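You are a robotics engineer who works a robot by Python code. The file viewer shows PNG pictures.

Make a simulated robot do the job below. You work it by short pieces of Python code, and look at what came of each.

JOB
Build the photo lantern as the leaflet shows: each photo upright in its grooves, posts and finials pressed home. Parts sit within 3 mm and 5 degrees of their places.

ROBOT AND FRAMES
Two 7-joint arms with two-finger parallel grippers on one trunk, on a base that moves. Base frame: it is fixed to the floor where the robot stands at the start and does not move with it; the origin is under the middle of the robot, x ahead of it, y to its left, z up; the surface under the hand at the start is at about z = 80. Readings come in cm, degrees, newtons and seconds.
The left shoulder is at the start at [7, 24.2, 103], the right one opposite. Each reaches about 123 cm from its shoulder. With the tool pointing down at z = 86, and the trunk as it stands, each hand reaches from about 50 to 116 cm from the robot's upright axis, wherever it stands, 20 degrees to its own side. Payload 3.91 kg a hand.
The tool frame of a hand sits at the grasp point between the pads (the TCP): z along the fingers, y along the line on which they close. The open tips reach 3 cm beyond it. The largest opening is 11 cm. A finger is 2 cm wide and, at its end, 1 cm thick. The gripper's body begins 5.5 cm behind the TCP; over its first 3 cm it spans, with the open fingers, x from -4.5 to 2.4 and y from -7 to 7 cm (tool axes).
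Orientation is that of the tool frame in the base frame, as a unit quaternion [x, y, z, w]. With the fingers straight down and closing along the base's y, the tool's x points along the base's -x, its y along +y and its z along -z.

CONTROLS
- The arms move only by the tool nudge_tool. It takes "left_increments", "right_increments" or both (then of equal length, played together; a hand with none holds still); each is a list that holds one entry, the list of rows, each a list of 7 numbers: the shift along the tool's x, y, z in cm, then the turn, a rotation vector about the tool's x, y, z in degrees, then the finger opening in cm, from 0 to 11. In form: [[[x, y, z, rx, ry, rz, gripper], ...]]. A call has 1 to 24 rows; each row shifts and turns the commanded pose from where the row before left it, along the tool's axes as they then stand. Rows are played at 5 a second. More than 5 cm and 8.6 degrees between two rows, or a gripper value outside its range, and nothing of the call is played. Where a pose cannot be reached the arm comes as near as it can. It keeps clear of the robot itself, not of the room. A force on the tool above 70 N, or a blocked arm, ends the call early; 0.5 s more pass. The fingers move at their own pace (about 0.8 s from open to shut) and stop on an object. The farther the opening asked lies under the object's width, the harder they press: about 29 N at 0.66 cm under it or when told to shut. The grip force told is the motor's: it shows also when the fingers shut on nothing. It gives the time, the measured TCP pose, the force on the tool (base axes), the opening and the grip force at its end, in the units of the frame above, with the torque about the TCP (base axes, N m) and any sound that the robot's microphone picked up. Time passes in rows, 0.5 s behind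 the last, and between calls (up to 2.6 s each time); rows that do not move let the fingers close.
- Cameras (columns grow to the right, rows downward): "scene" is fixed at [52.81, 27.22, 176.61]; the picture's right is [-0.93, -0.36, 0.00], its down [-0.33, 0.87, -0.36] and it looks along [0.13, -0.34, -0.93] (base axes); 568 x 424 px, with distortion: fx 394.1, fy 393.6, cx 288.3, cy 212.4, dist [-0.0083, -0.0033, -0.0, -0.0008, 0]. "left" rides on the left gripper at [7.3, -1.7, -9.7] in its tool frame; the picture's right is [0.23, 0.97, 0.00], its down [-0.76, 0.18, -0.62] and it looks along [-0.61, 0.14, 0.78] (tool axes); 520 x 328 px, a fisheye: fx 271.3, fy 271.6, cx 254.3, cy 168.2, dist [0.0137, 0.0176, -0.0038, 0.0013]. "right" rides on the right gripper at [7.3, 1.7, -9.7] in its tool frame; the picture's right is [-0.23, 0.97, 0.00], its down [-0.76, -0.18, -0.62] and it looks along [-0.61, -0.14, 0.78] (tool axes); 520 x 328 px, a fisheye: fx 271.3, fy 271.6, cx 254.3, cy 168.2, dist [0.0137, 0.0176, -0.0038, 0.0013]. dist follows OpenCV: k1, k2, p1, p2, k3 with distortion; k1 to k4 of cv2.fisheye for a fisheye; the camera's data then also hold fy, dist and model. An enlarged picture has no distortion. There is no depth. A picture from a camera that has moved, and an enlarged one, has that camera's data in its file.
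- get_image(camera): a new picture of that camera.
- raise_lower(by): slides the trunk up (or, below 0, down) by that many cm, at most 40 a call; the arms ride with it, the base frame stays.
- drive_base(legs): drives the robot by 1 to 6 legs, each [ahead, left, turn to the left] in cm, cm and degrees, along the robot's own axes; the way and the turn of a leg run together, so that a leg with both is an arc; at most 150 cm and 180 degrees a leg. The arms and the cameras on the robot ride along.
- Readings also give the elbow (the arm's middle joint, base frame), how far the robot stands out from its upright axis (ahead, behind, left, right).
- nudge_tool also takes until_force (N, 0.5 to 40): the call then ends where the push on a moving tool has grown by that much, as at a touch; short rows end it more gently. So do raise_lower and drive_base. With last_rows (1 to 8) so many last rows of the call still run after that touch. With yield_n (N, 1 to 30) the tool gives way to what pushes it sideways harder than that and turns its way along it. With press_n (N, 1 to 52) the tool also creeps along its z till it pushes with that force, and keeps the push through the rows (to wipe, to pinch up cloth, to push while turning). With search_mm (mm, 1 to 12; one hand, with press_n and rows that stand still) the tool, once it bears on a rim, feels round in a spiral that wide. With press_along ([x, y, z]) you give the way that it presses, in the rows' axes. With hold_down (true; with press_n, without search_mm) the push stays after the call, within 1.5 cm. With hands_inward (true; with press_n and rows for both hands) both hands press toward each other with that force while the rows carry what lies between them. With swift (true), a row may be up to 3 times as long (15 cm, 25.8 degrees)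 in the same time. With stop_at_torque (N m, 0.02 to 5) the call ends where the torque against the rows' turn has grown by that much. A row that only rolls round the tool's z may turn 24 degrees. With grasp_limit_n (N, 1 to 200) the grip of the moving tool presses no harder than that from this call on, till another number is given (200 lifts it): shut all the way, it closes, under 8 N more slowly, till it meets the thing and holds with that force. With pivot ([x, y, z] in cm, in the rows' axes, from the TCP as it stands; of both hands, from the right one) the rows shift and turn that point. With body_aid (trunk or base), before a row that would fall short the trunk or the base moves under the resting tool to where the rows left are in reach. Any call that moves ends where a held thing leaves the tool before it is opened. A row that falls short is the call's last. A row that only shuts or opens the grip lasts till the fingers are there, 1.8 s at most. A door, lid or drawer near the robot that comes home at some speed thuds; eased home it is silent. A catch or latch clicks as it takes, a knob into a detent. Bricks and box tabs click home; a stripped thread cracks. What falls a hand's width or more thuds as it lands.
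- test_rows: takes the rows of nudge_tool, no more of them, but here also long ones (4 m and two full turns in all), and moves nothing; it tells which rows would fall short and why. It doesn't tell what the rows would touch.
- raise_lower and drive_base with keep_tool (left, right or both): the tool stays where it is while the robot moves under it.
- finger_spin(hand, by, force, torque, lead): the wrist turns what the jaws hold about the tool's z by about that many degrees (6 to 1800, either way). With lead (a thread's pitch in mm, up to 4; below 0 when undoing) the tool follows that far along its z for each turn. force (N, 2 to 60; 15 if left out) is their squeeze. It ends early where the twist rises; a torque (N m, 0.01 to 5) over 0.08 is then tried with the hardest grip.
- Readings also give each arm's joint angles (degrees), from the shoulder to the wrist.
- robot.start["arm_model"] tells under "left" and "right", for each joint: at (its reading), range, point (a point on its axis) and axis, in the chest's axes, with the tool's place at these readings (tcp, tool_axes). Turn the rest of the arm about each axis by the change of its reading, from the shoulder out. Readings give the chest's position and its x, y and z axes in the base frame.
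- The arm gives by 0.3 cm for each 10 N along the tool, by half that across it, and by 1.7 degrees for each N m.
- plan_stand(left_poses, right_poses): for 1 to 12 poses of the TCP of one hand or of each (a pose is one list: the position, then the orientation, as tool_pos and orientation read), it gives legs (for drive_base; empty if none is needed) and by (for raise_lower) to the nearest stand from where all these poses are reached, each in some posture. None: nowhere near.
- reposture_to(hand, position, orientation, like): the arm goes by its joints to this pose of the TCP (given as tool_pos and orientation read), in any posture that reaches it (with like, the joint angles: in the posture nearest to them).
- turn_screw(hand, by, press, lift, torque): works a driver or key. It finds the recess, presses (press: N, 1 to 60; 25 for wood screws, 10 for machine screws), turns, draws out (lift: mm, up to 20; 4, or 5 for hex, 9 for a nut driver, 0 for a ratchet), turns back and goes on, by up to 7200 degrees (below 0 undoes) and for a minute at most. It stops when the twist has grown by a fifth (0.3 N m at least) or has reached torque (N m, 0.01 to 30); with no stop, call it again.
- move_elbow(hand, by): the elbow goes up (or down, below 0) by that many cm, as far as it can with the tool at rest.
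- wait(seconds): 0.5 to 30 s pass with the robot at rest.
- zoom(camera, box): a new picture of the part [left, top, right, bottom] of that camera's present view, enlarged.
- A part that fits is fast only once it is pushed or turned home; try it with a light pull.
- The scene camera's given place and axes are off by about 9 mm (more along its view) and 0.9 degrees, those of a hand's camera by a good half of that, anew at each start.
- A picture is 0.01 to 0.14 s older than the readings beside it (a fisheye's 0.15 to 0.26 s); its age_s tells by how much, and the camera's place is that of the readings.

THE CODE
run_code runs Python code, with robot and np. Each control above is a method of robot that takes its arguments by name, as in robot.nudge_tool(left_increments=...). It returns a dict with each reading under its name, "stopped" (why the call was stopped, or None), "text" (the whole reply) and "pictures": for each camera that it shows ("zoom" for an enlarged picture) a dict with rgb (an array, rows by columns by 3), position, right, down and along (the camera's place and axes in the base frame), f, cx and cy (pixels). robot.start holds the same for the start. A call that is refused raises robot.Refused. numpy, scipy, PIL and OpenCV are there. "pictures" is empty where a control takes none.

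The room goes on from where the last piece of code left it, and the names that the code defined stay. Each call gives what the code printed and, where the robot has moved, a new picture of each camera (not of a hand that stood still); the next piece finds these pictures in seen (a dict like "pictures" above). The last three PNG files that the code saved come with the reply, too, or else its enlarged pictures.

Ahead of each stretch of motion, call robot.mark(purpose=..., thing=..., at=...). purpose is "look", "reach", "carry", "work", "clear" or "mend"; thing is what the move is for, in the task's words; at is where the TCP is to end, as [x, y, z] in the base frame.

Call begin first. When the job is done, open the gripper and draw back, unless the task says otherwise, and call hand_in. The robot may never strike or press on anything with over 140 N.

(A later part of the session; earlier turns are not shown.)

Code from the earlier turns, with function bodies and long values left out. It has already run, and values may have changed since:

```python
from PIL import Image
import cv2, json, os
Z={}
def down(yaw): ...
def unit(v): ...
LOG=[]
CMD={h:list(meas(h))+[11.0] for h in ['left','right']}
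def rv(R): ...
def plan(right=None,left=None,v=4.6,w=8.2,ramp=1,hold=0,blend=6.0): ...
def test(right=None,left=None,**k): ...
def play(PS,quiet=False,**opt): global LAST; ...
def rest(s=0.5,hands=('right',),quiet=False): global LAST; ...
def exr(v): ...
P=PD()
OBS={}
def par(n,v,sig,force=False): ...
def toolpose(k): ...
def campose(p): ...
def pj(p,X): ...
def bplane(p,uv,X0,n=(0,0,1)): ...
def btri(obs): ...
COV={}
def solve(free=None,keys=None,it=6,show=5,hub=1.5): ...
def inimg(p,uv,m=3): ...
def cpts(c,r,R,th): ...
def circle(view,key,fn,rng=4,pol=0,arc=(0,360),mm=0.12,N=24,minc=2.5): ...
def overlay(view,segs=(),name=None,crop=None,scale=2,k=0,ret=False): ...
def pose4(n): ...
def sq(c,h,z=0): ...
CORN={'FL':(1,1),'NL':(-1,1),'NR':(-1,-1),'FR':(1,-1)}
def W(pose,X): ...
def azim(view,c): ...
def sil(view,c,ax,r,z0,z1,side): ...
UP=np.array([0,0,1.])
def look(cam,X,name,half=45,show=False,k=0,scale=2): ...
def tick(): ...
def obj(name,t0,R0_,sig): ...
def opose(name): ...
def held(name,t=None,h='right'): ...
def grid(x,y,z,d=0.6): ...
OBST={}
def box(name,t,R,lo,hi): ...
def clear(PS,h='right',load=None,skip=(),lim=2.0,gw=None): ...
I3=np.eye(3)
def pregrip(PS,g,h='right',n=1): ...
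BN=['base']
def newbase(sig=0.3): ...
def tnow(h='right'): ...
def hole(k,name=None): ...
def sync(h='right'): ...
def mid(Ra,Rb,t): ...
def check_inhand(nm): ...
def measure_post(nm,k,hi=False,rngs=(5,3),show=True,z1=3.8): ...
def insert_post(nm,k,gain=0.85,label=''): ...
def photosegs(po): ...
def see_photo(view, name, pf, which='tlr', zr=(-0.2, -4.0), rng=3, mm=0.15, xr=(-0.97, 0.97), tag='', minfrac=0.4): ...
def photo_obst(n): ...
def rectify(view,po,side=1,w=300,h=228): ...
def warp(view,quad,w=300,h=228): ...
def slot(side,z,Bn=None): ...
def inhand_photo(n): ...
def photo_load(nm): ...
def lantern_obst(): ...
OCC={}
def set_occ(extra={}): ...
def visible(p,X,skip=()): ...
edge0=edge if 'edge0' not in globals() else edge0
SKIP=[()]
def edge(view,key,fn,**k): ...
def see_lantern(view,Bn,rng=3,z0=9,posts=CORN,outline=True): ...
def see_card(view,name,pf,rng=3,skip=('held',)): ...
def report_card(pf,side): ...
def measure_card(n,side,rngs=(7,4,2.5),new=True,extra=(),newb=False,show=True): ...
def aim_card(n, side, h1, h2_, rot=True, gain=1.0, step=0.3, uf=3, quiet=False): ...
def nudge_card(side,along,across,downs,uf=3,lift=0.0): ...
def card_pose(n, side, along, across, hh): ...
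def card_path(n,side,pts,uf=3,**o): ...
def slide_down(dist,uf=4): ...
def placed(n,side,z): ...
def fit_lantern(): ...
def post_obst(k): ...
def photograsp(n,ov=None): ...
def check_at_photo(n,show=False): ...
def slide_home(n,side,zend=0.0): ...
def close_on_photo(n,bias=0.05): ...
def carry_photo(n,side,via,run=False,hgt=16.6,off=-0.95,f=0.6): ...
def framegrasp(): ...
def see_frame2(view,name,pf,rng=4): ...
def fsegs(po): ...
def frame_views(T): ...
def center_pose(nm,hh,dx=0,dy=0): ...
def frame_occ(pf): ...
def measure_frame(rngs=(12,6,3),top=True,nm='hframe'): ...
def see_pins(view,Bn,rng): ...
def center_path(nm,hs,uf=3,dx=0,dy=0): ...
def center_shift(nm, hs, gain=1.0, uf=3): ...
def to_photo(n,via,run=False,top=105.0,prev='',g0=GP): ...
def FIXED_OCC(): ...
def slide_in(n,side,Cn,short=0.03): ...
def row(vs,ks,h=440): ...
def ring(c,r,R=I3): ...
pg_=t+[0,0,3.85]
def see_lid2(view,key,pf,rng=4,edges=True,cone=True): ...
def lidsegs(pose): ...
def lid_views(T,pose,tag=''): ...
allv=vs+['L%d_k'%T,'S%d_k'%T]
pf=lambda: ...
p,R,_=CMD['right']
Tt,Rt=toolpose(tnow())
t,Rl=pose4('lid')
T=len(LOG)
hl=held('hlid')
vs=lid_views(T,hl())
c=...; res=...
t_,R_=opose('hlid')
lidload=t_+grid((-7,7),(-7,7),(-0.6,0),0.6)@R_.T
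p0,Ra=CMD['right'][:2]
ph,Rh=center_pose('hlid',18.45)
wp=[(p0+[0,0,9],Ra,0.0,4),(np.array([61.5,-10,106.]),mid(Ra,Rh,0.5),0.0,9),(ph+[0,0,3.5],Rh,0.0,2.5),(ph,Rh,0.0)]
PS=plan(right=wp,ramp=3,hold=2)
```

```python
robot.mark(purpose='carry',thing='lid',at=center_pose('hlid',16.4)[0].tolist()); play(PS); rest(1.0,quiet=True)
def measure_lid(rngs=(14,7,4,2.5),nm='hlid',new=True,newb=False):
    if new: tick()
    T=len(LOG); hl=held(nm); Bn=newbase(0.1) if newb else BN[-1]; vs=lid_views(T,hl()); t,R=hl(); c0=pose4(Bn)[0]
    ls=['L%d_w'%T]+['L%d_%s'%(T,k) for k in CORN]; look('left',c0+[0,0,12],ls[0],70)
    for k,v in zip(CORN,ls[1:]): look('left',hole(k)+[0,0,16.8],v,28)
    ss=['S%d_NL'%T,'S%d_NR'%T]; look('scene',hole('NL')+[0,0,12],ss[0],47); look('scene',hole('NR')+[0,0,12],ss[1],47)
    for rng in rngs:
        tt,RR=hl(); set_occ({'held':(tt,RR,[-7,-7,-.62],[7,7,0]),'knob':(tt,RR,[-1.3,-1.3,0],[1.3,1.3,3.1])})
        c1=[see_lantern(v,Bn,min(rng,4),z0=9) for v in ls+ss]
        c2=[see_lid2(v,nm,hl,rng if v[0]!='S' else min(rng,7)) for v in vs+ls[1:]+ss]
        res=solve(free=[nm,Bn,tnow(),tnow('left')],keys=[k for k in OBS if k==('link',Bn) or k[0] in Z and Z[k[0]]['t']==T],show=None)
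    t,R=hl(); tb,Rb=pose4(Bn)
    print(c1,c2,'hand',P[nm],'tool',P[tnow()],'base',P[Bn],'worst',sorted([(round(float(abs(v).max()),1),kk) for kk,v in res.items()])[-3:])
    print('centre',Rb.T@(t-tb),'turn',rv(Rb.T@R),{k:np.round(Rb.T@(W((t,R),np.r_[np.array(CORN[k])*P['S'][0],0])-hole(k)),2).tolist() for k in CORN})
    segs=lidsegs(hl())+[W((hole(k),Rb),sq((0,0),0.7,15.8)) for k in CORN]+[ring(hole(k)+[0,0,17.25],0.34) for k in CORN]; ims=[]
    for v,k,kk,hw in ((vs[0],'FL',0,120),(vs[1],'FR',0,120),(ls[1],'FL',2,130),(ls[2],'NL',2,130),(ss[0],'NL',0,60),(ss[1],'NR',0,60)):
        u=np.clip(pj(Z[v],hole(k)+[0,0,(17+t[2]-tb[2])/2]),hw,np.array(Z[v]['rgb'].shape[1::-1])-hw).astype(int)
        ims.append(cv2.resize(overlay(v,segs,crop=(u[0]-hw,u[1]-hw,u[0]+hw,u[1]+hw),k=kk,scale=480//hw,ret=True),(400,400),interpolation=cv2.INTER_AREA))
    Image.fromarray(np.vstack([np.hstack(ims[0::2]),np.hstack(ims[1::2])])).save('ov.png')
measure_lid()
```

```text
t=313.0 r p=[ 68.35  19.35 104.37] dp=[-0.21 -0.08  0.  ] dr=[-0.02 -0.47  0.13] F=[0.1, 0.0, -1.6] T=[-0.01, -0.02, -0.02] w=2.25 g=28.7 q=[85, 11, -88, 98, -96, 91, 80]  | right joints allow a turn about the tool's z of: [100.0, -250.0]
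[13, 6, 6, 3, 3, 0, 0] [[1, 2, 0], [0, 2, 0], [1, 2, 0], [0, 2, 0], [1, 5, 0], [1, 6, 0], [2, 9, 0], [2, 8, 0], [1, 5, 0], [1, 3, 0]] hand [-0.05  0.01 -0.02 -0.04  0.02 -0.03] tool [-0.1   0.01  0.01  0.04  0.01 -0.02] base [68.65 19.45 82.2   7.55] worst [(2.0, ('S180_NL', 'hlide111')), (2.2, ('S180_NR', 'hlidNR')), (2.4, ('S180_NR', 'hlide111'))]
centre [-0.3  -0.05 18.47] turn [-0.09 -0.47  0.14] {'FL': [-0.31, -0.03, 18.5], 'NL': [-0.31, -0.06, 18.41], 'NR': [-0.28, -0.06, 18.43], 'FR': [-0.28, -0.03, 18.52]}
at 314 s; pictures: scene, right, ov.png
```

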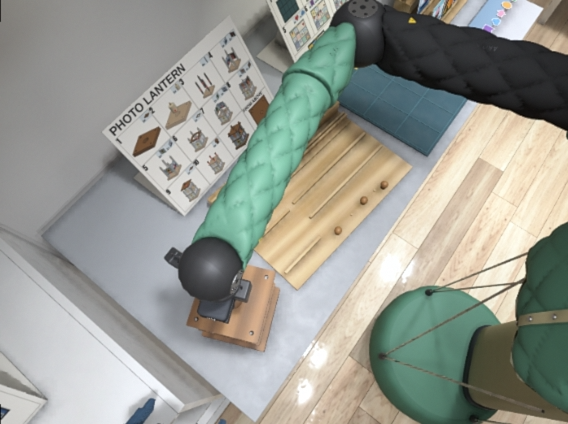

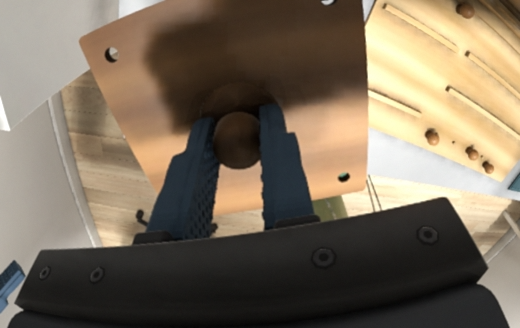

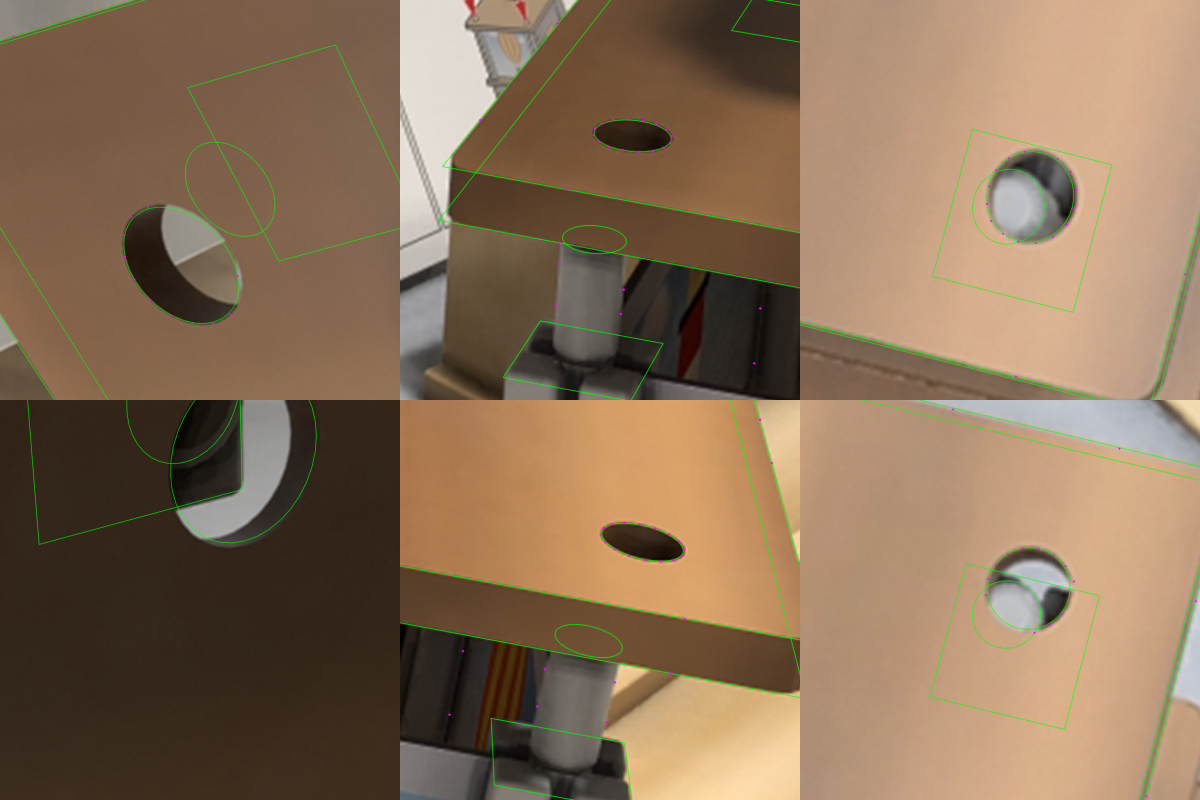

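```python
sync(); p,R,_=CMD['right']; t,Rl=held('hlid')(); tb,Rb=pose4(BN[-1]); d=tb+[0,0,18.17]-t
print(d)
r=play({'right':[(p+d*[0.6,0.6,0.3],R,0.0),(p+d,R,0.0),(p+d,R,0.0)]},until_force=3); rest(0.8,quiet=True)
measure_lid(rngs=(8,4,2.5))
```

```text
[ 0.29  0.09 -0.3 ]
t=314.8 r p=[ 68.45  19.4  104.08] dp=[-0.1  -0.04 -0.  ] dr=[-0.04 -0.01  0.02] F=[0.3, -0.3, -0.9] T=[0.03, 0.01, 0.03] w=2.25 g=29.5 q=[85, 11, -89, 98, -96, 91, 79]  | right joints allow a turn about the tool's z of: [90.0, -250.0]
[12, 6, 6, 1, 2, 0, 0] [[1, 2, 0], [0, 2, 0], [1, 2, 0], [0, 2, 0], [1, 7, 0], [1, 7, 0], [2, 9, 0], [2, 8, 0], [1, 5, 0], [1, 3, 0]] hand [-0.05  0.01 -0.02 -0.07  0.02 -0.04] tool [ 0.03  0.03 -0.    0.06  0.03 -0.01] base [68.65 19.45 82.2   7.54] worst [(2.3, ('R182_FL', 'hlidFL')), (2.5, ('S182_NR', 'hlide111')), (2.5, ('S182_NR', 'hlide121'))]
centre [-0.08  0.   18.18] turn [-0.1  -0.45  0.16] {'FL': [-0.1, 0.02, 18.21], 'NL': [-0.1, -0.01, 18.12], 'NR': [-0.07, -0.01, 18.14], 'FR': [-0.07, 0.02, 18.23]}
at 316 s; pictures: scene, ov.png
```

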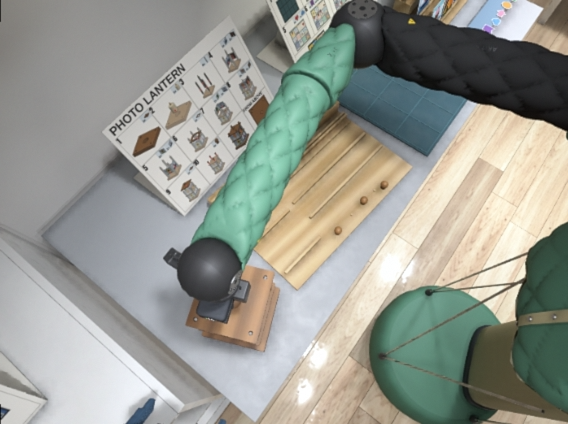

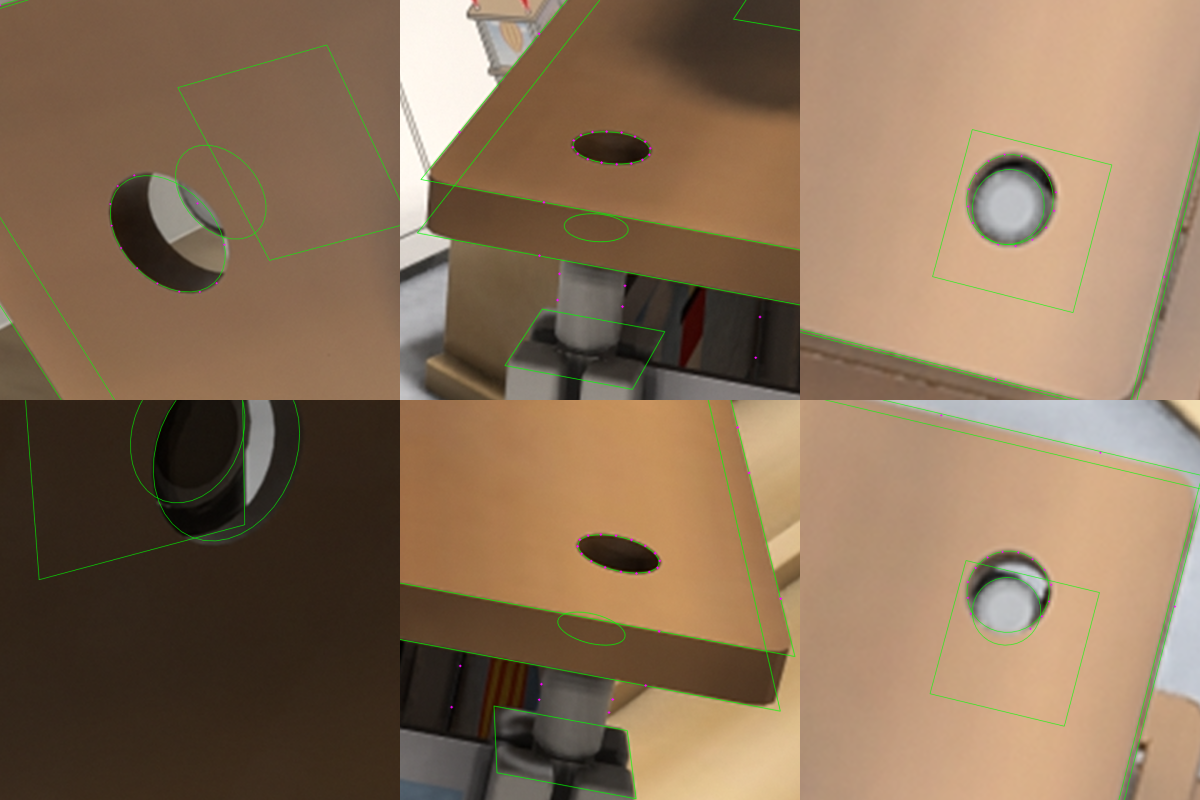

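```python
robot.mark(purpose='work',thing='lid',at=center_pose('hlid',16.4)[0].tolist())
r=center_shift('hlid',[18.12,18.02,17.9,17.78,17.66,17.5,17.3,17.05,16.8,16.6,16.45,16.3,16.15],gain=1.15,uf=4)
measure_lid(rngs=(8,4,2.5),newb=True)
```

```text
t=318.7 r p=[ 68.79  19.55 102.38] dp=[0.23 0.11 0.32] dr=[-0.07  0.08  0.01] F=[-2.3, -0.4, 0.0] T=[-0.05, 0.06, -0.04] w=2.25 g=29.1 q=[84, 11, -89, 97, -97, 90, 79] 
STOPPED: stopped in row 13 (right hand): the force on the tool changed by as much as was asked; the commanded pose now lies on the row's line, as far along as the tool got | right joints allow a turn about the tool's z of: [90.0, -250.0] / stopped in row 13 (right hand): the force on the tool changed by as much as was asked; the commanded pose now lies on the row's line, as far along as the tool got
[16, 7, 7, 4, 4, 0, 0] [[0, 2, 0], [0, 2, 0], [0, 2, 0], [0, 2, 0], [0, 8, 0], [0, 4, 0], [0, 4, 0], [0, 4, 0], [0, 5, 0], [0, 3, 0]] hand [-0.07  0.01 -0.02  0.06 -0.34  0.04] tool [-0.08 -0.03  0.03  0.01 -0.01 -0.02] base [68.71 19.47 82.2   7.7 ] worst [(1.0, ('L184_w', 'fixFRpin1')), (1.2, ('S184_NR', 'hlide200')), (2.1, ('S184_NR', 'hlide121'))]
centre [ 0.08  0.04 16.49] turn [-0.01 -0.02 -0.09] {'FL': [0.09, 0.03, 16.5], 'NL': [0.09, 0.05, 16.49], 'NR': [0.07, 0.05, 16.49], 'FR': [0.07, 0.03, 16.5]}
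at 319 s; pictures: scene, right, ov.png
```

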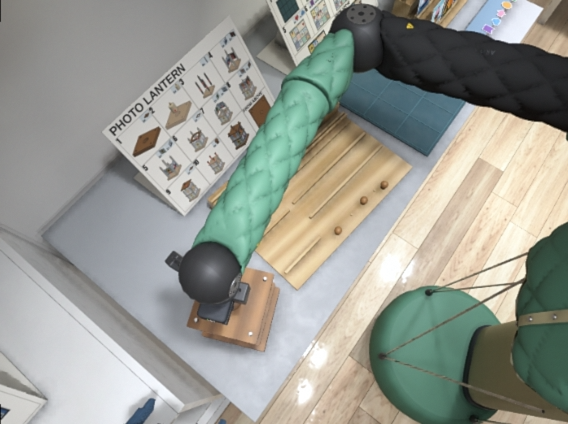

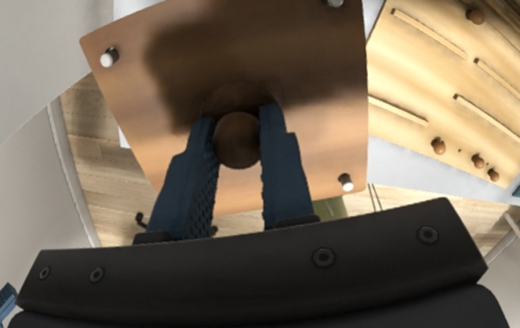

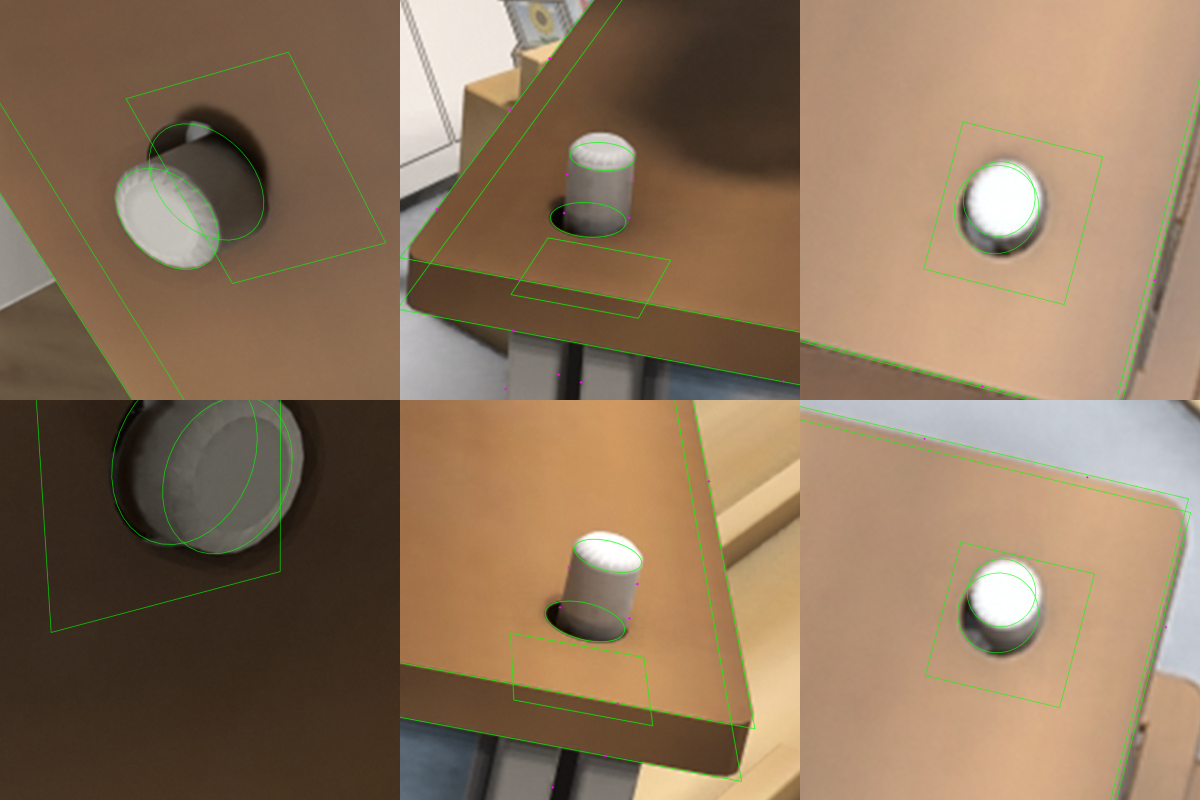

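```python
T=len(LOG); print(T)
FP={}
for i,uv in enumerate([(430,98),(302,195),(140,386)]):
    FP[i]=bplane(Z['S173_fin'],np.array(uv)*421/440,82.7)
FP[3]=np.array([73.39,-8.82,82.6]); print(FP)
for i in range(4):
    look('right',FP[i],'R%d_f%d'%(T,i),27.5)
look('left',FP[3],'L%d_f3'%T,27.5); look('left',FP[2],'L%d_f2'%T,27.5); look('scene',FP[1],'S%d_f'%T,47); look('scene',FP[3],'S%d_f3'%T,47)
Image.fromarray(row(['R%d_f%d'%(T,i) for i in (0,2,3)],[0,0,0],500)).save('a.png')
Image.fromarray(row(['L%d_f3'%T,'L%d_f2'%T,'S%d_f3'%T],[2,2,0],500)).save('b.png')
```

```text
184
{0: array([ 46.39, -24.48,  82.7 ]), 1: array([ 50.13, -18.23,  82.7 ]), 2: array([53.75, -7.79, 82.7 ]), 3: array([73.39, -8.82, 82.6 ])}
at 319 s; pictures: a.png, b.png
```

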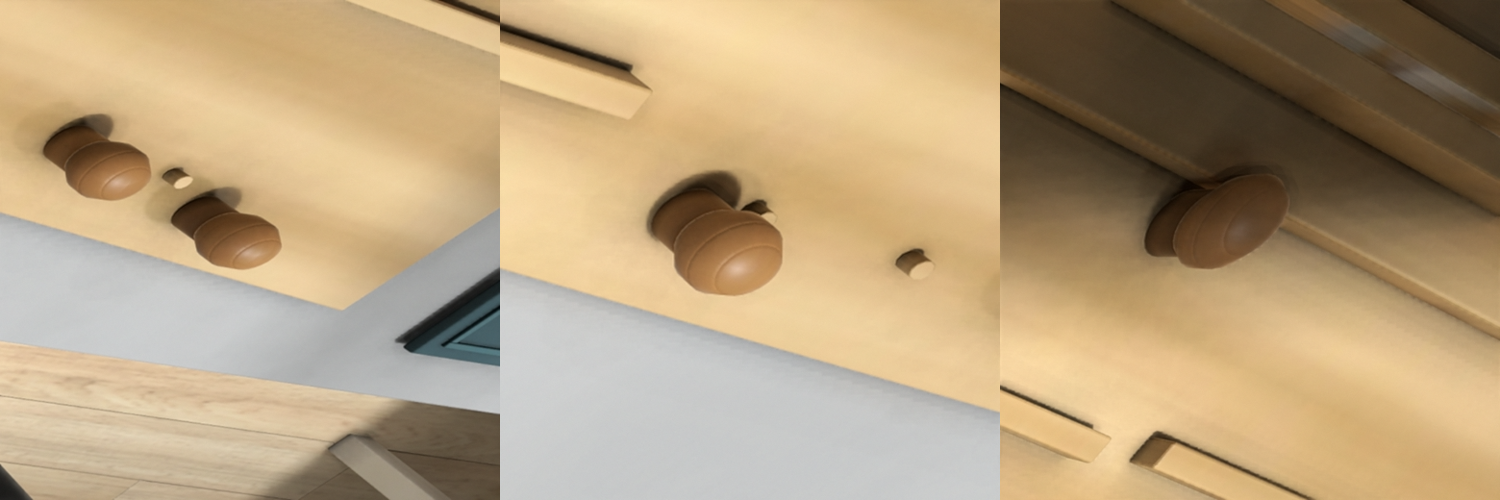

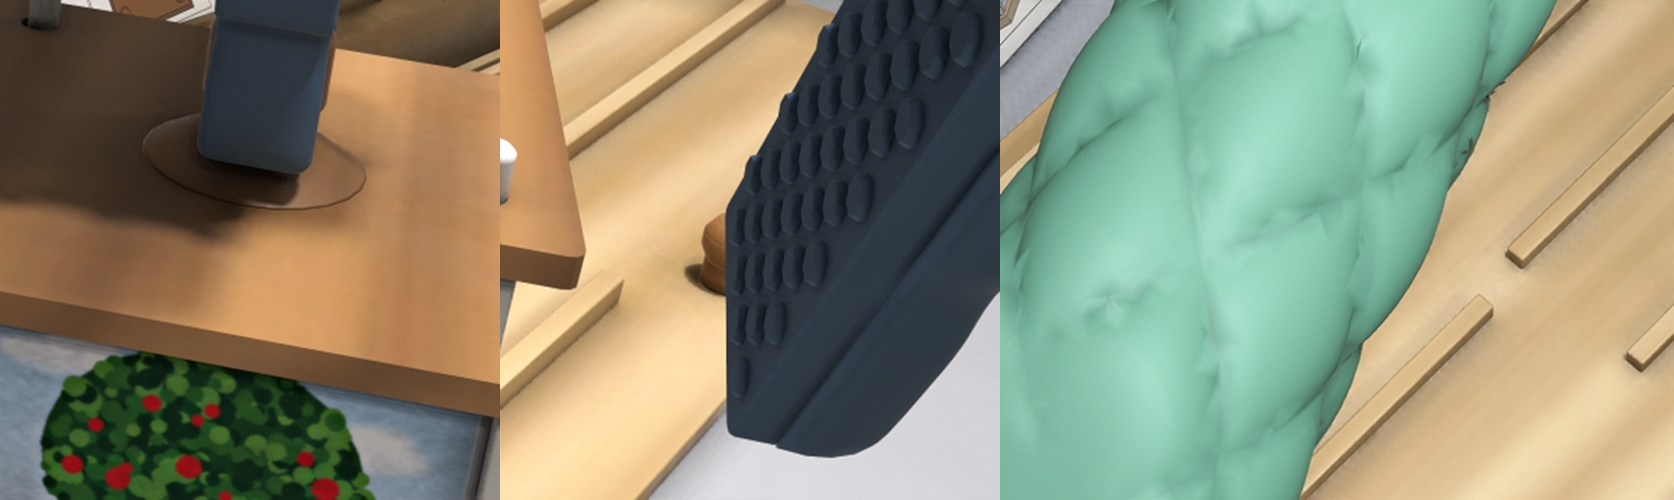

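```python
par('fr',1.05,0.1); par('fz',1.85,0.2); par('fn',0.75,0.1); par('tz',80.85,0.04)
for i in range(4): par('fin%d'%i,FP[i][:2],0.5,True)
def finpose(i): return lambda: (np.r_[P['fin%d'%i],P['tz'][0]],I3)
def ballsil(view,pf):
    t,R=pf(); c=t+R[:,2]*P['fz'][0]; r=P['fr'][0]; C=campose(Z[view])[0]; d=C-c; D=np.linalg.norm(d); d/=D
    x=unit(R[:,2]-d*(d@R[:,2])); return c+d*r*r/D, r*np.sqrt(1-r*r/D/D), np.c_[x,np.cross(d,x),d]
def see_fin(view,key,pf,rng=4,arc=125,neck=True,foot=True,ballarcs=None):
    p=Z[view]; t,R=pf(); c=t+R[:,2]*P['fz'][0]; C,RC=campose(p)
    if (c-C)@RC[:,2]<2 or not inimg(p,pj(p,c[None]),10).all(): return 0
    n=0
    for j,a in enumerate(ballarcs or [(-arc,arc)]): n+=circle(view,key+'b%d'%j,lambda:ballsil(view,pf),rng,arc=a,N=20 if not ballarcs else 10,mm=0.25)
    d=unit(C-t); el=np.degrees(np.arcsin(d@R[:,2]))
    if foot and el<68:
        dl=R.T@d; a=np.degrees(np.arctan2(dl[1],dl[0])); w=75 if el<55 else 50
        n+=circle(view,key+'f',lambda:(pf()[0],P['fn'][0],pf()[1]),rng,arc=(a-w,a+w),N=12,mm=0.3)
    if neck and el<50:
        for s in (1,-1): n+=edge(view,key+'n%d'%s,lambda s=s:sil(view,pf()[0],pf()[1][:,2],P['fn'][0],0.1,0.8 if el<35 else 0.55,s),rng=rng,trim=0.02,mm=0.2)
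    return n
def finsegs(view,pf):
    t,R=pf(); return [ring(*ballsil(view,pf)),ring(t,P['fn'][0],R),ring(t+R[:,2]*0.9,P['fn'][0],R)]
FV={0:['zfin','S173_fin','R173_fin','R173_lid','R184_f0','R1_fin','R1_frame'],1:['zfin','S173_fin','R173_fin','R173_lid','R184_f1','R1_fin','R1_frame'],2:['zfin','S173_fin','R173_fin','R184_f2','R1_fin'],3:['R184_f3']}
for k,p in Z.items():
    try:
        C,RC=campose(p)
        if (FP[3]-C)@RC[:,2]>2 and inimg(p,pj(p,FP[3][None]),25).all() and p['t']<12: print(k,p['t'],pj(p,FP[3]).round(),end='; ')
    except Exception as e: pass
def sheet(items,name,hw=None,size=200,cols=7):
    ims=[]
    for v,pf in items:
        p=Z[v]; t,R=pf(); X=t+R[:,2]*1.4; u=pj(p,X); C,RC=campose(p)
        if not inimg(p,u[None],5).all(): continue
        h_=hw or int(max(20,min(200,2.6*p['f']/((X-C)@RC[:,2])))); u=np.clip(u,h_,np.array(p['rgb'].shape[1::-1])-h_).astype(int); sc=max(1,int(round(size/h_/1.5)))
        im=cv2.resize(overlay(v,finsegs(v,pf),crop=(u[0]-h_,u[1]-h_,u[0]+h_,u[1]+h_),scale=sc,k=2 if p['cam']=='left' else 0,ret=True),(size,size),interpolation=cv2.INTER_AREA); cv2.putText(im,v,(2,12),0,0.45,(255,255,255),1); ims.append(im)
    while len(ims)%cols: ims.append(np.zeros_like(ims[0]))
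    Image.fromarray(np.vstack([np.hstack(ims[i:i+cols]) for i in range(0,len(ims),cols)])).save(name+'.png')
sheet([(v,finpose(i)) for i in FV for v in FV[i]],'a')
```

```text
z_leaf 0 [455. 378.]; z_tray 0 [207. 241.]; zposts 0 [193.  31.]; zph1 0 [403. 288.]; zall 0 [265. 200.]; zleft 0 [ 85. 116.]; Lph 0 [262. 109.]; Lph1 1 [260. 110.]; L1_posts 2 [400. 412.]; L1_ph 2 [232. 117.]; R2_frame 3 [268. 484.]; R3_frame 4 [241. 421.]; R4_posts 6 [126. 437.]; L5_pin 7 [159. 372.];
at 319 s; pictures: a.png
```

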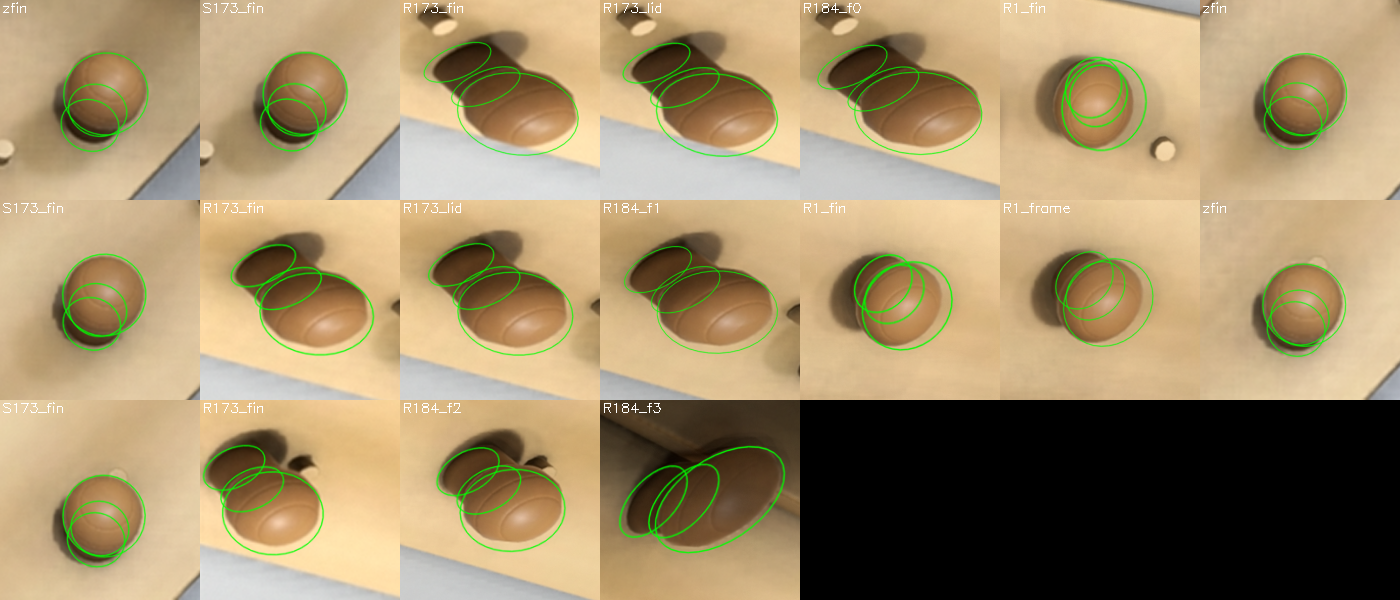

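```python
OCC.clear()
FV[3]=['R184_f3','z_tray','zposts','zph1','R2_frame','R3_frame','R4_posts']
for rng in (9,5,3):
    c=[see_fin(v,'fin%d'%i,finpose(i),rng,arc=110) for i in FV for v in FV[i]]
    res=solve(free=['fin0','fin1','fin2','fin3','fr','fz','fn','tz'],keys=[k for k in OBS if str(k[1]).startswith('fin')],show=3)
print(c,[(k,P[k],COV[k]) for k in ['fin0','fin1','fin2','fin3','fr','fz','fn','tz']])
sheet([(v,finpose(i)) for i in FV for v in FV[i]],'a')
PEG=[btri([('S173_fin',np.array(a)*421/440),(v,np.array(b)*520/500)]) for a,v,b in (((368,133),'R184_f0',(183,181)),((223,285),'R184_f2',(922,269)-np.array([500,0])))]
print(PEG, bplane(Z['S173_fin'],np.array((148,361))*421/440,PEG[0][0][2]))
```

```text
fit: 60 obs, rms 2.59 worst [(('R3_frame', 'fin3b0'), 16.8), (('z_tray', 'fin3b0'), 14.2), (('R184_f1', 'fin1b0'), 13.3)]
fit: 60 obs, rms 1.70 worst [(('R3_frame', 'fin3b0'), 11.0), (('R4_posts', 'fin3f'), 9.7), (('z_tray', 'fin3b0'), 8.7)]
fit: 60 obs, rms 1.01 worst [(('R4_posts', 'fin3f'), 6.4), (('R3_frame', 'fin3b0'), 6.2), (('R173_fin', 'fin1f'), 5.1)]
[2, 2, 4, 4, 4, 1, 0, 2, 2, 4, 4, 4, 2, 2, 1, 1, 4, 4, 0, 3, 2, 2, 2, 0, 1, 3] [('fin0', array([ 46.38, -24.71]), array([0., 0.])), ('fin1', array([ 50.11, -18.35]), array([0., 0.])), ('fin2', array([53.8 , -7.91]), array([0.01, 0.01])), ('fin3', array([73.45, -8.95]), array([0.  , 0.01])), ('fr', array([1.]), array([0.])), ('fz', array([1.64]), array([0.01])), ('fn', array([0.74]), array([0.])), ('tz', array([80.83]), array([0.]))]
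[(array([ 48.33, -22.72,  81.33]), [0.05, 0.05]), (array([ 51.98, -13.82,  81.34]), [0.05, 0.05])] [53.8  -9.46 81.33]
at 319 s; pictures: a.png
```

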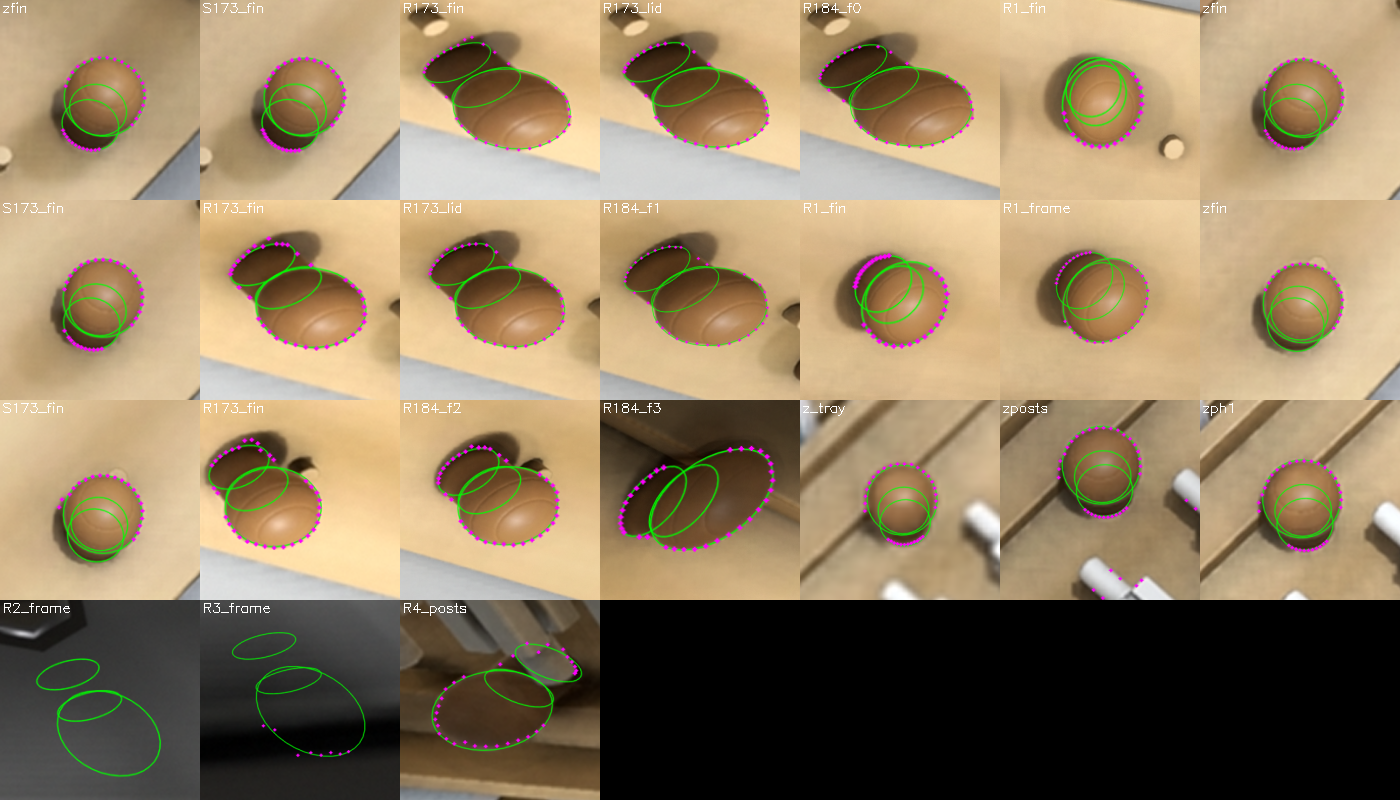

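```python
for k in [k for k in OBS if str(k[1]).startswith('fin3') and k[0] in ('R2_frame','R3_frame','R4_posts')]: OBS.pop(k)
res=solve(free=['fin0','fin1','fin2','fin3','fr','fz','fn','tz'],keys=[k for k in OBS if str(k[1]).startswith('fin')],show=3)
print([(k,P[k]) for k in ['fin0','fin1','fin2','fin3','fr','fz','fn','tz']])
lantern_obst(); tb,Rb=pose4(BN[-1]); LZ=16.4
box('lid',tb+[0,0,LZ],Rb,[-7,-7,-.6],[7,7,0]); box('knob',tb+[0,0,LZ],Rb,[-1.25,-1.25,0],[1.25,1.25,3.05])
for i in range(4): box('fin%d'%i,*finpose(i)(),[-1,-1,0],[1,1,2.65])
for j,c in enumerate([(48.33,-22.72),(51.98,-13.82),(53.8,-9.46)]): box('peg%d'%j,np.r_[c,80.83],I3,[-.3,-.3,0],[.3,.3,.5])
GF=3.8; FY={0:-110,1:-110,2:-95,3:-22.25}
def fingrasp(i): return finpose(i)()[0]+[0,0,3.62],down(FY[i])
def to_fin(i,via,run=False,rise=6.0,prev='',f=0.6,g0=GF):
    sync(); p0,Ra=CMD['right'][:2]; pg_,Rg=fingrasp(i)
    wp=[(p0+[0,0,rise],Ra,g0,2.5),(np.array(via,float),mid(Ra,Rg,f),GF,7),(pg_+[0,0,7],Rg,GF,3),(pg_,Rg,GF)]
    PS=pregrip(plan(right=wp,ramp=3,hold=2),g0)
    if not run: clear(PS,lim=1.6); test(right=wp); return
    robot.mark(purpose='clear',thing=prev,at=wp[0][0].tolist()); play({'right':PS['right'][:1]},quiet=True)
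    robot.mark(purpose='reach',thing='finial',at=pg_.tolist()); play({'right':PS['right'][1:]}); rest(quiet=True); tick()
to_fin(2,[59,1,105])
for i in (0,1,3):
    pg_,Rg=fingrasp(i); test(right=[(CMD['right'][0]+[0,0,6],CMD['right'][1],GF),(np.array([60,0,105.]),down(-100),GF),(pg_+[0,0,7],Rg,GF),(pg_,Rg,GF)])
print(OBST['step2'])
```

```text
fit: 56 obs, rms 0.74 worst [(('R173_fin', 'fin1f'), 5.1), (('R173_fin', 'fin0f'), 4.9), (('R173_fin', 'fin2f'), 4.6)]
[('fin0', array([ 46.38, -24.71])), ('fin1', array([ 50.11, -18.35])), ('fin2', array([53.8, -7.9])), ('fin3', array([73.45, -8.95])), ('fr', array([1.])), ('fz', array([1.64])), ('fn', array([0.74])), ('tz', array([80.83]))]
18 rows; near: [(('finger', 'tray'), (0.55, 17)), (('finger', 'knob'), (0.59, 2)), (('finger', 'lid'), (0.76, 0)), (('finger', 'fin2'), (0.82, 14)), (('finger', 'table'), (1.4, 17)), (('finger', 'peg2'), (1.51, 15))]
13 rows: every row is in reach
19 rows: every row is in reach
17 rows: every row is in reach
22 rows: every row is in reach
(array([83.91, -7.66,  0.  ]), array([[ 0.93,  0.38,  0.  ],
       [-0.38,  0.93,  0.  ],
       [ 0.  ,  0.  ,  1.  ]]), array([ -3.8, -38. ,  80. ]), array([ 1.5,  6. , 85.8]))
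at 319 s; pictures: scene
```

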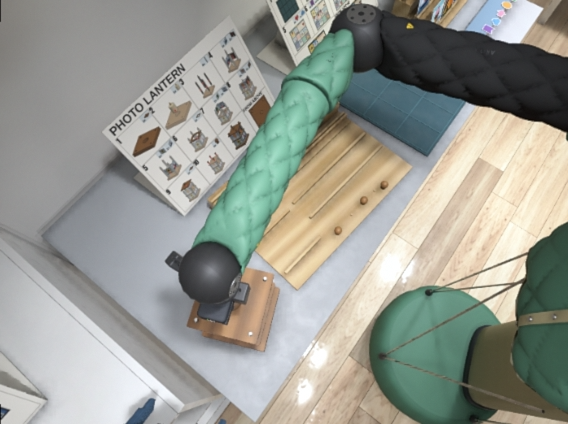

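```python
to_fin(2,[59,1,105],True,prev='lid',g0=4.2)
def finger_occ():
    # only the fingers and body of the right hand
    pass
def check_at_fin(i,rngs=(20,10,5,3),shape=False):
    T=len(LOG); pf=finpose(i); v='R%d_fin'%T; look('right',pf()[0]+[0,0,1.2],v,42); OCC.clear()
    for rng in rngs:
        c=see_fin(v,'fin%d'%i,pf,rng,arc=110)
        res=solve(free=['fin%d'%i,tnow()]+(['fr','fz','fn'] if shape and rng<6 else []),keys=[k for k in OBS if str(k[1]).startswith('fin')],show=None)
    Tt,Rt=toolpose(tnow()); print(c,'finial in tool',Rt.T@(pf()[0]-Tt),'tool corr',P[tnow()],'worst',max(abs(res[k]).max() for k in res if k[0]==v),P['fr'],P['fz'],P['fn'])
    overlay(v,finsegs(v,pf),'ov',scale=1)
check_at_fin(2)
```

```text
t=324.0 r p=[53.72 -7.84 84.61] dp=[-0.08  0.06  0.16] dr=[ 0.17  0.15 -0.11] F=[0.5, -0.2, -1.4] T=[0.03, 0.0, 0.01] w=3.78 g=0.1 q=[73, 41, -102, 126, -114, 79, 4]  | right joints allow a turn about the tool's z of: [190.0, -180.0]
2 finial in tool [-0.01  0.04  3.74] tool corr [ 0.06 -0.05 -0.03 -0.01 -0.   -0.  ] worst 0.6968043238839579 [1.] [1.64] [0.74]
at 325 s; pictures: scene, right, ov.png
```

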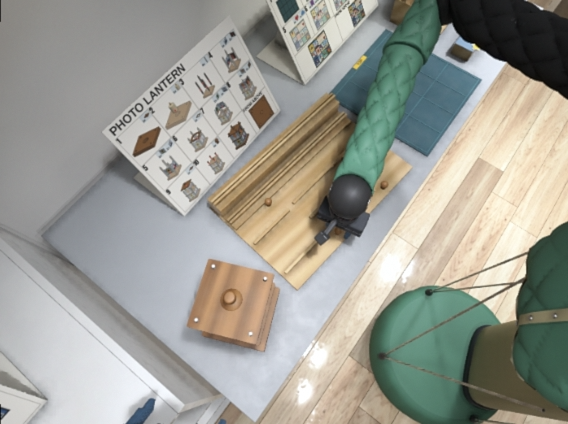

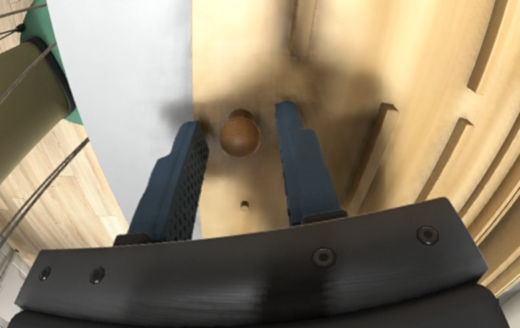

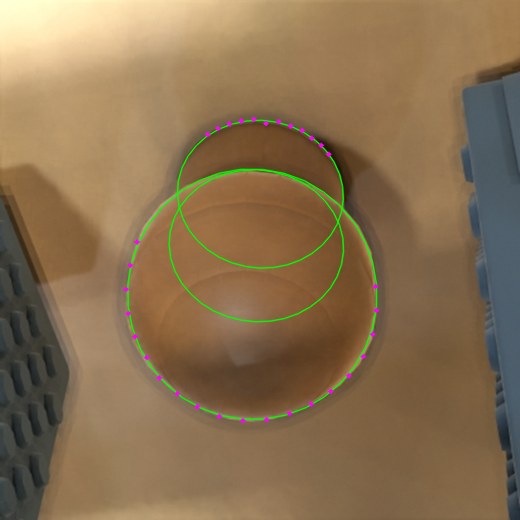

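```python
T=len(LOG); tb,Rb=pose4(BN[-1])
par('lidp',np.r_[tb+[0,0,16.4],P[BN[-1]][3]],[.2,.2,.2,1],True)
for k in CORN: par('pin'+k,hole(k)[:2],0.15,True)
par('pinz',tb[2]+17.3,0.1,True); par('pr2',0.35,0.03,True)
def pintop(k): return np.r_[P['pin'+k],P['pinz'][0]]
def see_pin(view,k,rng=3,top=True,z0=None,z1=-0.2,key=None):
    p=Z[view]; X=pintop(k); C,RC=campose(p); key=key or 'P'+k; n=0
    if (X-C)@RC[:,2]<2 or not inimg(p,pj(p,X[None]),10).all(): return 0
    d=unit(C-X); el=np.degrees(np.arcsin(d[2])); a=azim(view,X); zl=P['lidp'][2]-X[2]
    if top and el>50: n+=circle(view,key+'t',lambda:(pintop(k)-[0,0,0.12],P['pr2'][0],I3),rng,arc=(a+95,a+275) if el<78 else (0,360),N=14,mm=0.15,pol=-1)
    if el<65:
        for s in (1,-1): n+=edge0(view,key+'s%d'%s,lambda s=s:sil(view,pintop(k),UP,P['pr2'][0],zl+0.2 if z0 is None else z0,z1,s),rng=rng,trim=0.02,mm=0.12)
    return n
ls=['L%d_%s'%(T,k) for k in CORN]; ss=['S%d_top'%T,'S%d_top2'%T]
for k,v in zip(CORN,ls): look('left',pintop(k),v,27.5)
look('scene',tb+[0,0,16.4],ss[0],66); look('scene',hole('NR')+[2,2,16.4],ss[1],47)
lp=lambda:pose4('lidp')
for rng in (6,3,2):
    set_occ({'held':(*lp(),[-7,-7,-.62],[7,7,0]),'knob':(*lp(),[-1.3,-1.3,0],[1.3,1.3,3.1])})
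    c=[see_lid2(v,'lidp',lp,rng) for v in ls+ss]; c2=[[see_pin(v,k,rng) for k in CORN] for v in ls+ss]
    res=solve(free=['lidp','pr2',tnow('left')]+['pin'+k for k in CORN],keys=[k for k in OBS if k[0] in ls+ss],show=3)
print(c,c2,P['lidp'],P['lidp'][2]-tb[2],P['pr2'],P[tnow('left')]); print({k:(P['pin'+k].round(2),(P['pin'+k]-hole(k)[:2]).round(2),COV['pin'+k].round(3)) for k in CORN})
def pinsegs(ks=CORN): return [ring(pintop(k)-[0,0,z],P['pr2'][0]) for k in ks for z in (0.12,P['pinz'][0]-P['lidp'][2])]
def crops(items,segs,name,size=330,cols=4):
    ims=[]
    for v,X,cm in items:
        p=Z[v]; C,RC=campose(p); h_=int(min(200,cm*p['f']/((X-C)@RC[:,2]))); u=np.clip(pj(p,X),h_,np.array(p['rgb'].shape[1::-1])-h_).astype(int); sc=max(1,int(np.ceil(size/h_/2)))
        ims.append(cv2.resize(overlay(v,segs(v) if callable(segs) else segs,crop=(u[0]-h_,u[1]-h_,u[0]+h_,u[1]+h_),scale=sc,k=2 if p['cam']=='left' else 0,ret=True),(size,size),interpolation=cv2.INTER_AREA))
    while len(ims)%cols: ims.append(np.zeros_like(ims[0]))
    Image.fromarray(np.vstack([np.hstack(ims[i:i+cols]) for i in range(0,len(ims),cols)])).save(name+'.png')
crops([(v,pintop(k)-[0,0,.5],1.8) for k,v in zip(CORN,ls)]+[(ss[0],pintop(k),1.8) for k in CORN],pinsegs()+lidsegs(lp())[:2],'a')
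```

```text
fit: 41 obs, rms 0.47 worst [(('S187_top', 'lidpe121'), 1.9), (('S187_top2', 'lidpe121'), 1.7), (('L187_NR', 'PNRs1'), 1.7)]
fit: 49 obs, rms 0.53 worst [(('S187_top', 'lidpe121'), 2.1), (('S187_top2', 'lidpe121'), 1.7), (('S187_top', 'lidpe111'), 1.7)]
fit: 51 obs, rms 0.54 worst [(('S187_top', 'lidpe121'), 2.3), (('S187_top2', 'lidpe121'), 2.2), (('S187_top', 'lidpe111'), 1.9)]
[[0, 8, 0], [0, 3, 0], [0, 2, 0], [0, 4, 0], [0, 12, 0], [0, 6, 0]] [[2, 0, 0, 2], [0, 0, 0, 0], [0, 0, 2, 0], [2, 0, 0, 2], [1, 1, 1, 1], [0, 0, 1, 1]] [68.77 19.5  98.48  7.57] 16.278924523710472 [0.34] [ 0.07  0.   -0.15  0.14 -0.06  0.03]
{'FL': (array([73.32, 25.56]), array([-0.05, -0.02]), array([0.01, 0.01])), 'NL': (array([62.55, 24.11]), array([-0.06, -0.02]), array([0.01, 0.01])), 'NR': (array([63.99, 13.35]), array([-0.07, -0.02]), array([0.01, 0.01])), 'FR': (array([74.76, 14.79]), array([-0.06, -0.03]), array([0.01, 0.01]))}
at 325 s; pictures: a.png
```

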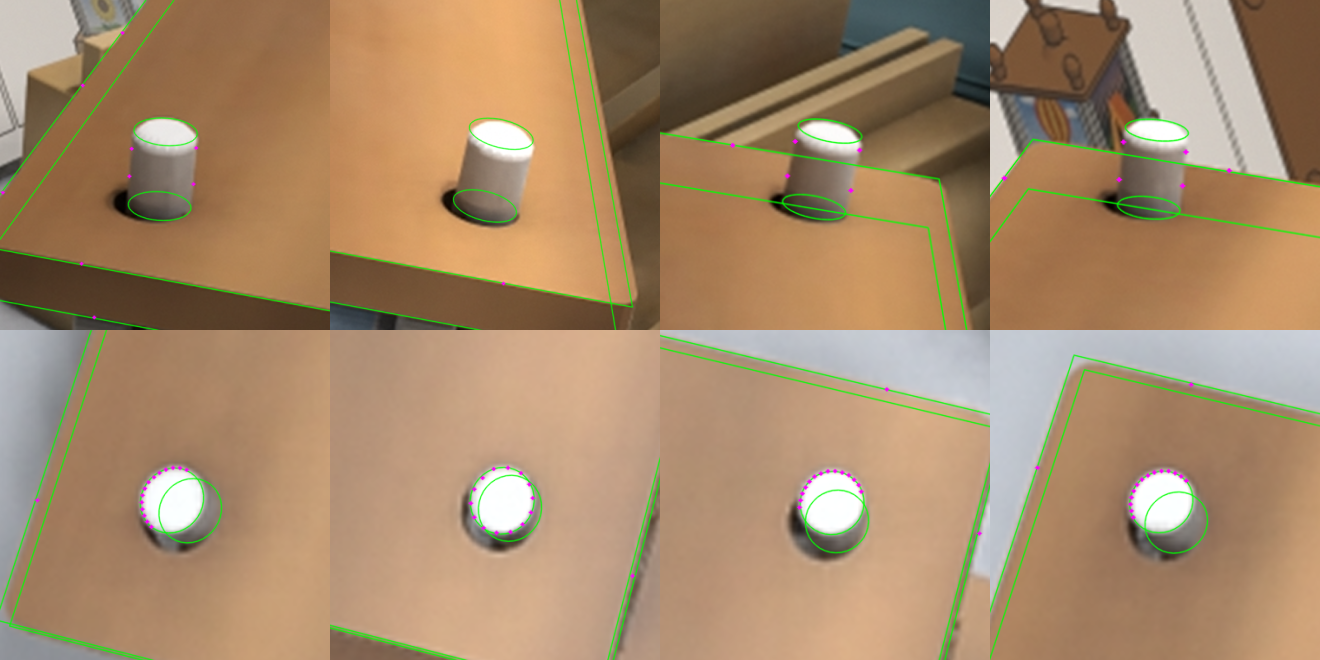

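```python
print(P['pL'],P['pinL'])
def close_on_fin(i):
    sync(); p,R,_=CMD['right']; t_=R.T@(finpose(i)()[0]-p); L=[]
    robot.mark(purpose='reach',thing='finial',at=p.tolist())
    if abs(t_[1])>0.12 or abs(t_[0])>0.3 or not 3.35<t_[2]<3.85:
        p=p+R@(t_-[0,0,3.62]); L=[(p,R,GF)]; t_=np.array([0,0,3.62])
    play({'right':L+[(p,R,0.0)]}); tick(); T=len(LOG); nm='hf%d'%i; t_[1]=0
    obj(nm,t_,R.T,[.15,.04,.06,1.0,2.0,1e-6]); OBST.pop('fin%d'%i,None); hp=held(nm); v='R%d_fin'%T; look('right',hp()[0]+[0,0,1.2],v,42); OCC.clear()
    for rng in (14,7,3):
        c=see_fin(v,nm,hp,rng,ballarcs=[(-55,55)]); res=solve(free=[nm],keys=[k for k in OBS if k[0]==v],show=None)
    print(c,'in hand',opose(nm)[0],P[nm],max(abs(x).max() for x in res.values())); overlay(v,finsegs(v,hp),'ov',scale=1)
def fin_pose(i,k,h,dx=0,dy=0,yaw=None):
    # tool pose with the finial's foot h over the base top, on pin k
    t_,R_=opose('hf%d'%i); Rt=down(PY[k] if yaw is None else yaw); z=Rt@R_[:,2]; Rt=exr(np.degrees(np.cross(z,UP)))@Rt
    return np.r_[P['pin'+k]+[dx,dy],pose4(BN[-1])[0][2]+h]-Rt@t_,Rt
PY={'FL':-72,'NL':-89,'FR':-75,'NR':-88}
def carry_fin(i,k,via,run=False,h=18.0,f=0.6):
    sync(); p0,Ra=CMD['right'][:2]; ph,Rh=fin_pose(i,k,h)
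    wp=[(p0+[0,0,8],Ra,0.0,3.5),(np.array(via,float),mid(Ra,Rh,f),0.0,7),(ph+[0,0,3.5],Rh,0.0,2.5),(ph,Rh,0.0)]
    PS=plan(right=wp,ramp=3,hold=2); t_,R_=opose('hf%d'%i)
    if not run: clear(PS,load=t_+grid((-.75,.75),(-.75,.75),(0,2.6),0.5)@R_.T,gw=2.0,skip=('tray','table')); test(right=wp); return
    robot.mark(purpose='carry',thing='finial',at=fin_pose(i,k,16.4)[0].tolist()); play(PS); rest(1.0,quiet=True)
close_on_fin(2); carry_fin(2,'NR',[58,2,104])
```

```text
[15.81] [1.5]
t=325.3 r p=[53.72 -7.8  84.58] dp=[-0.06  0.1   0.01] dr=[-0.07  0.09  0.  ] F=[0.4, 0.4, 0.0] T=[-0.02, -0.03, -0.04] w=1.86 g=28.6 q=[73, 41, -102, 126, -114, 79, 4]  | right joints allow a turn about the tool's z of: [190.0, -180.0]
2 in hand [-0.07  0.01  3.73] [-0.06  0.01 -0.    0.08  0.32  0.  ] 0.8944297769653293
14 rows; near: [(('load', 'peg2'), (0.54, 0)), (('load', 'pinNR'), (0.7, 13)), (('finger', 'peg2'), (0.8, 0)), (('finger', 'pinNR'), (1.5, 13)), (('load', 'lid'), (1.6, 13))]
10 rows: every row is in reach
at 325 s; pictures: scene, right, ov.png
```

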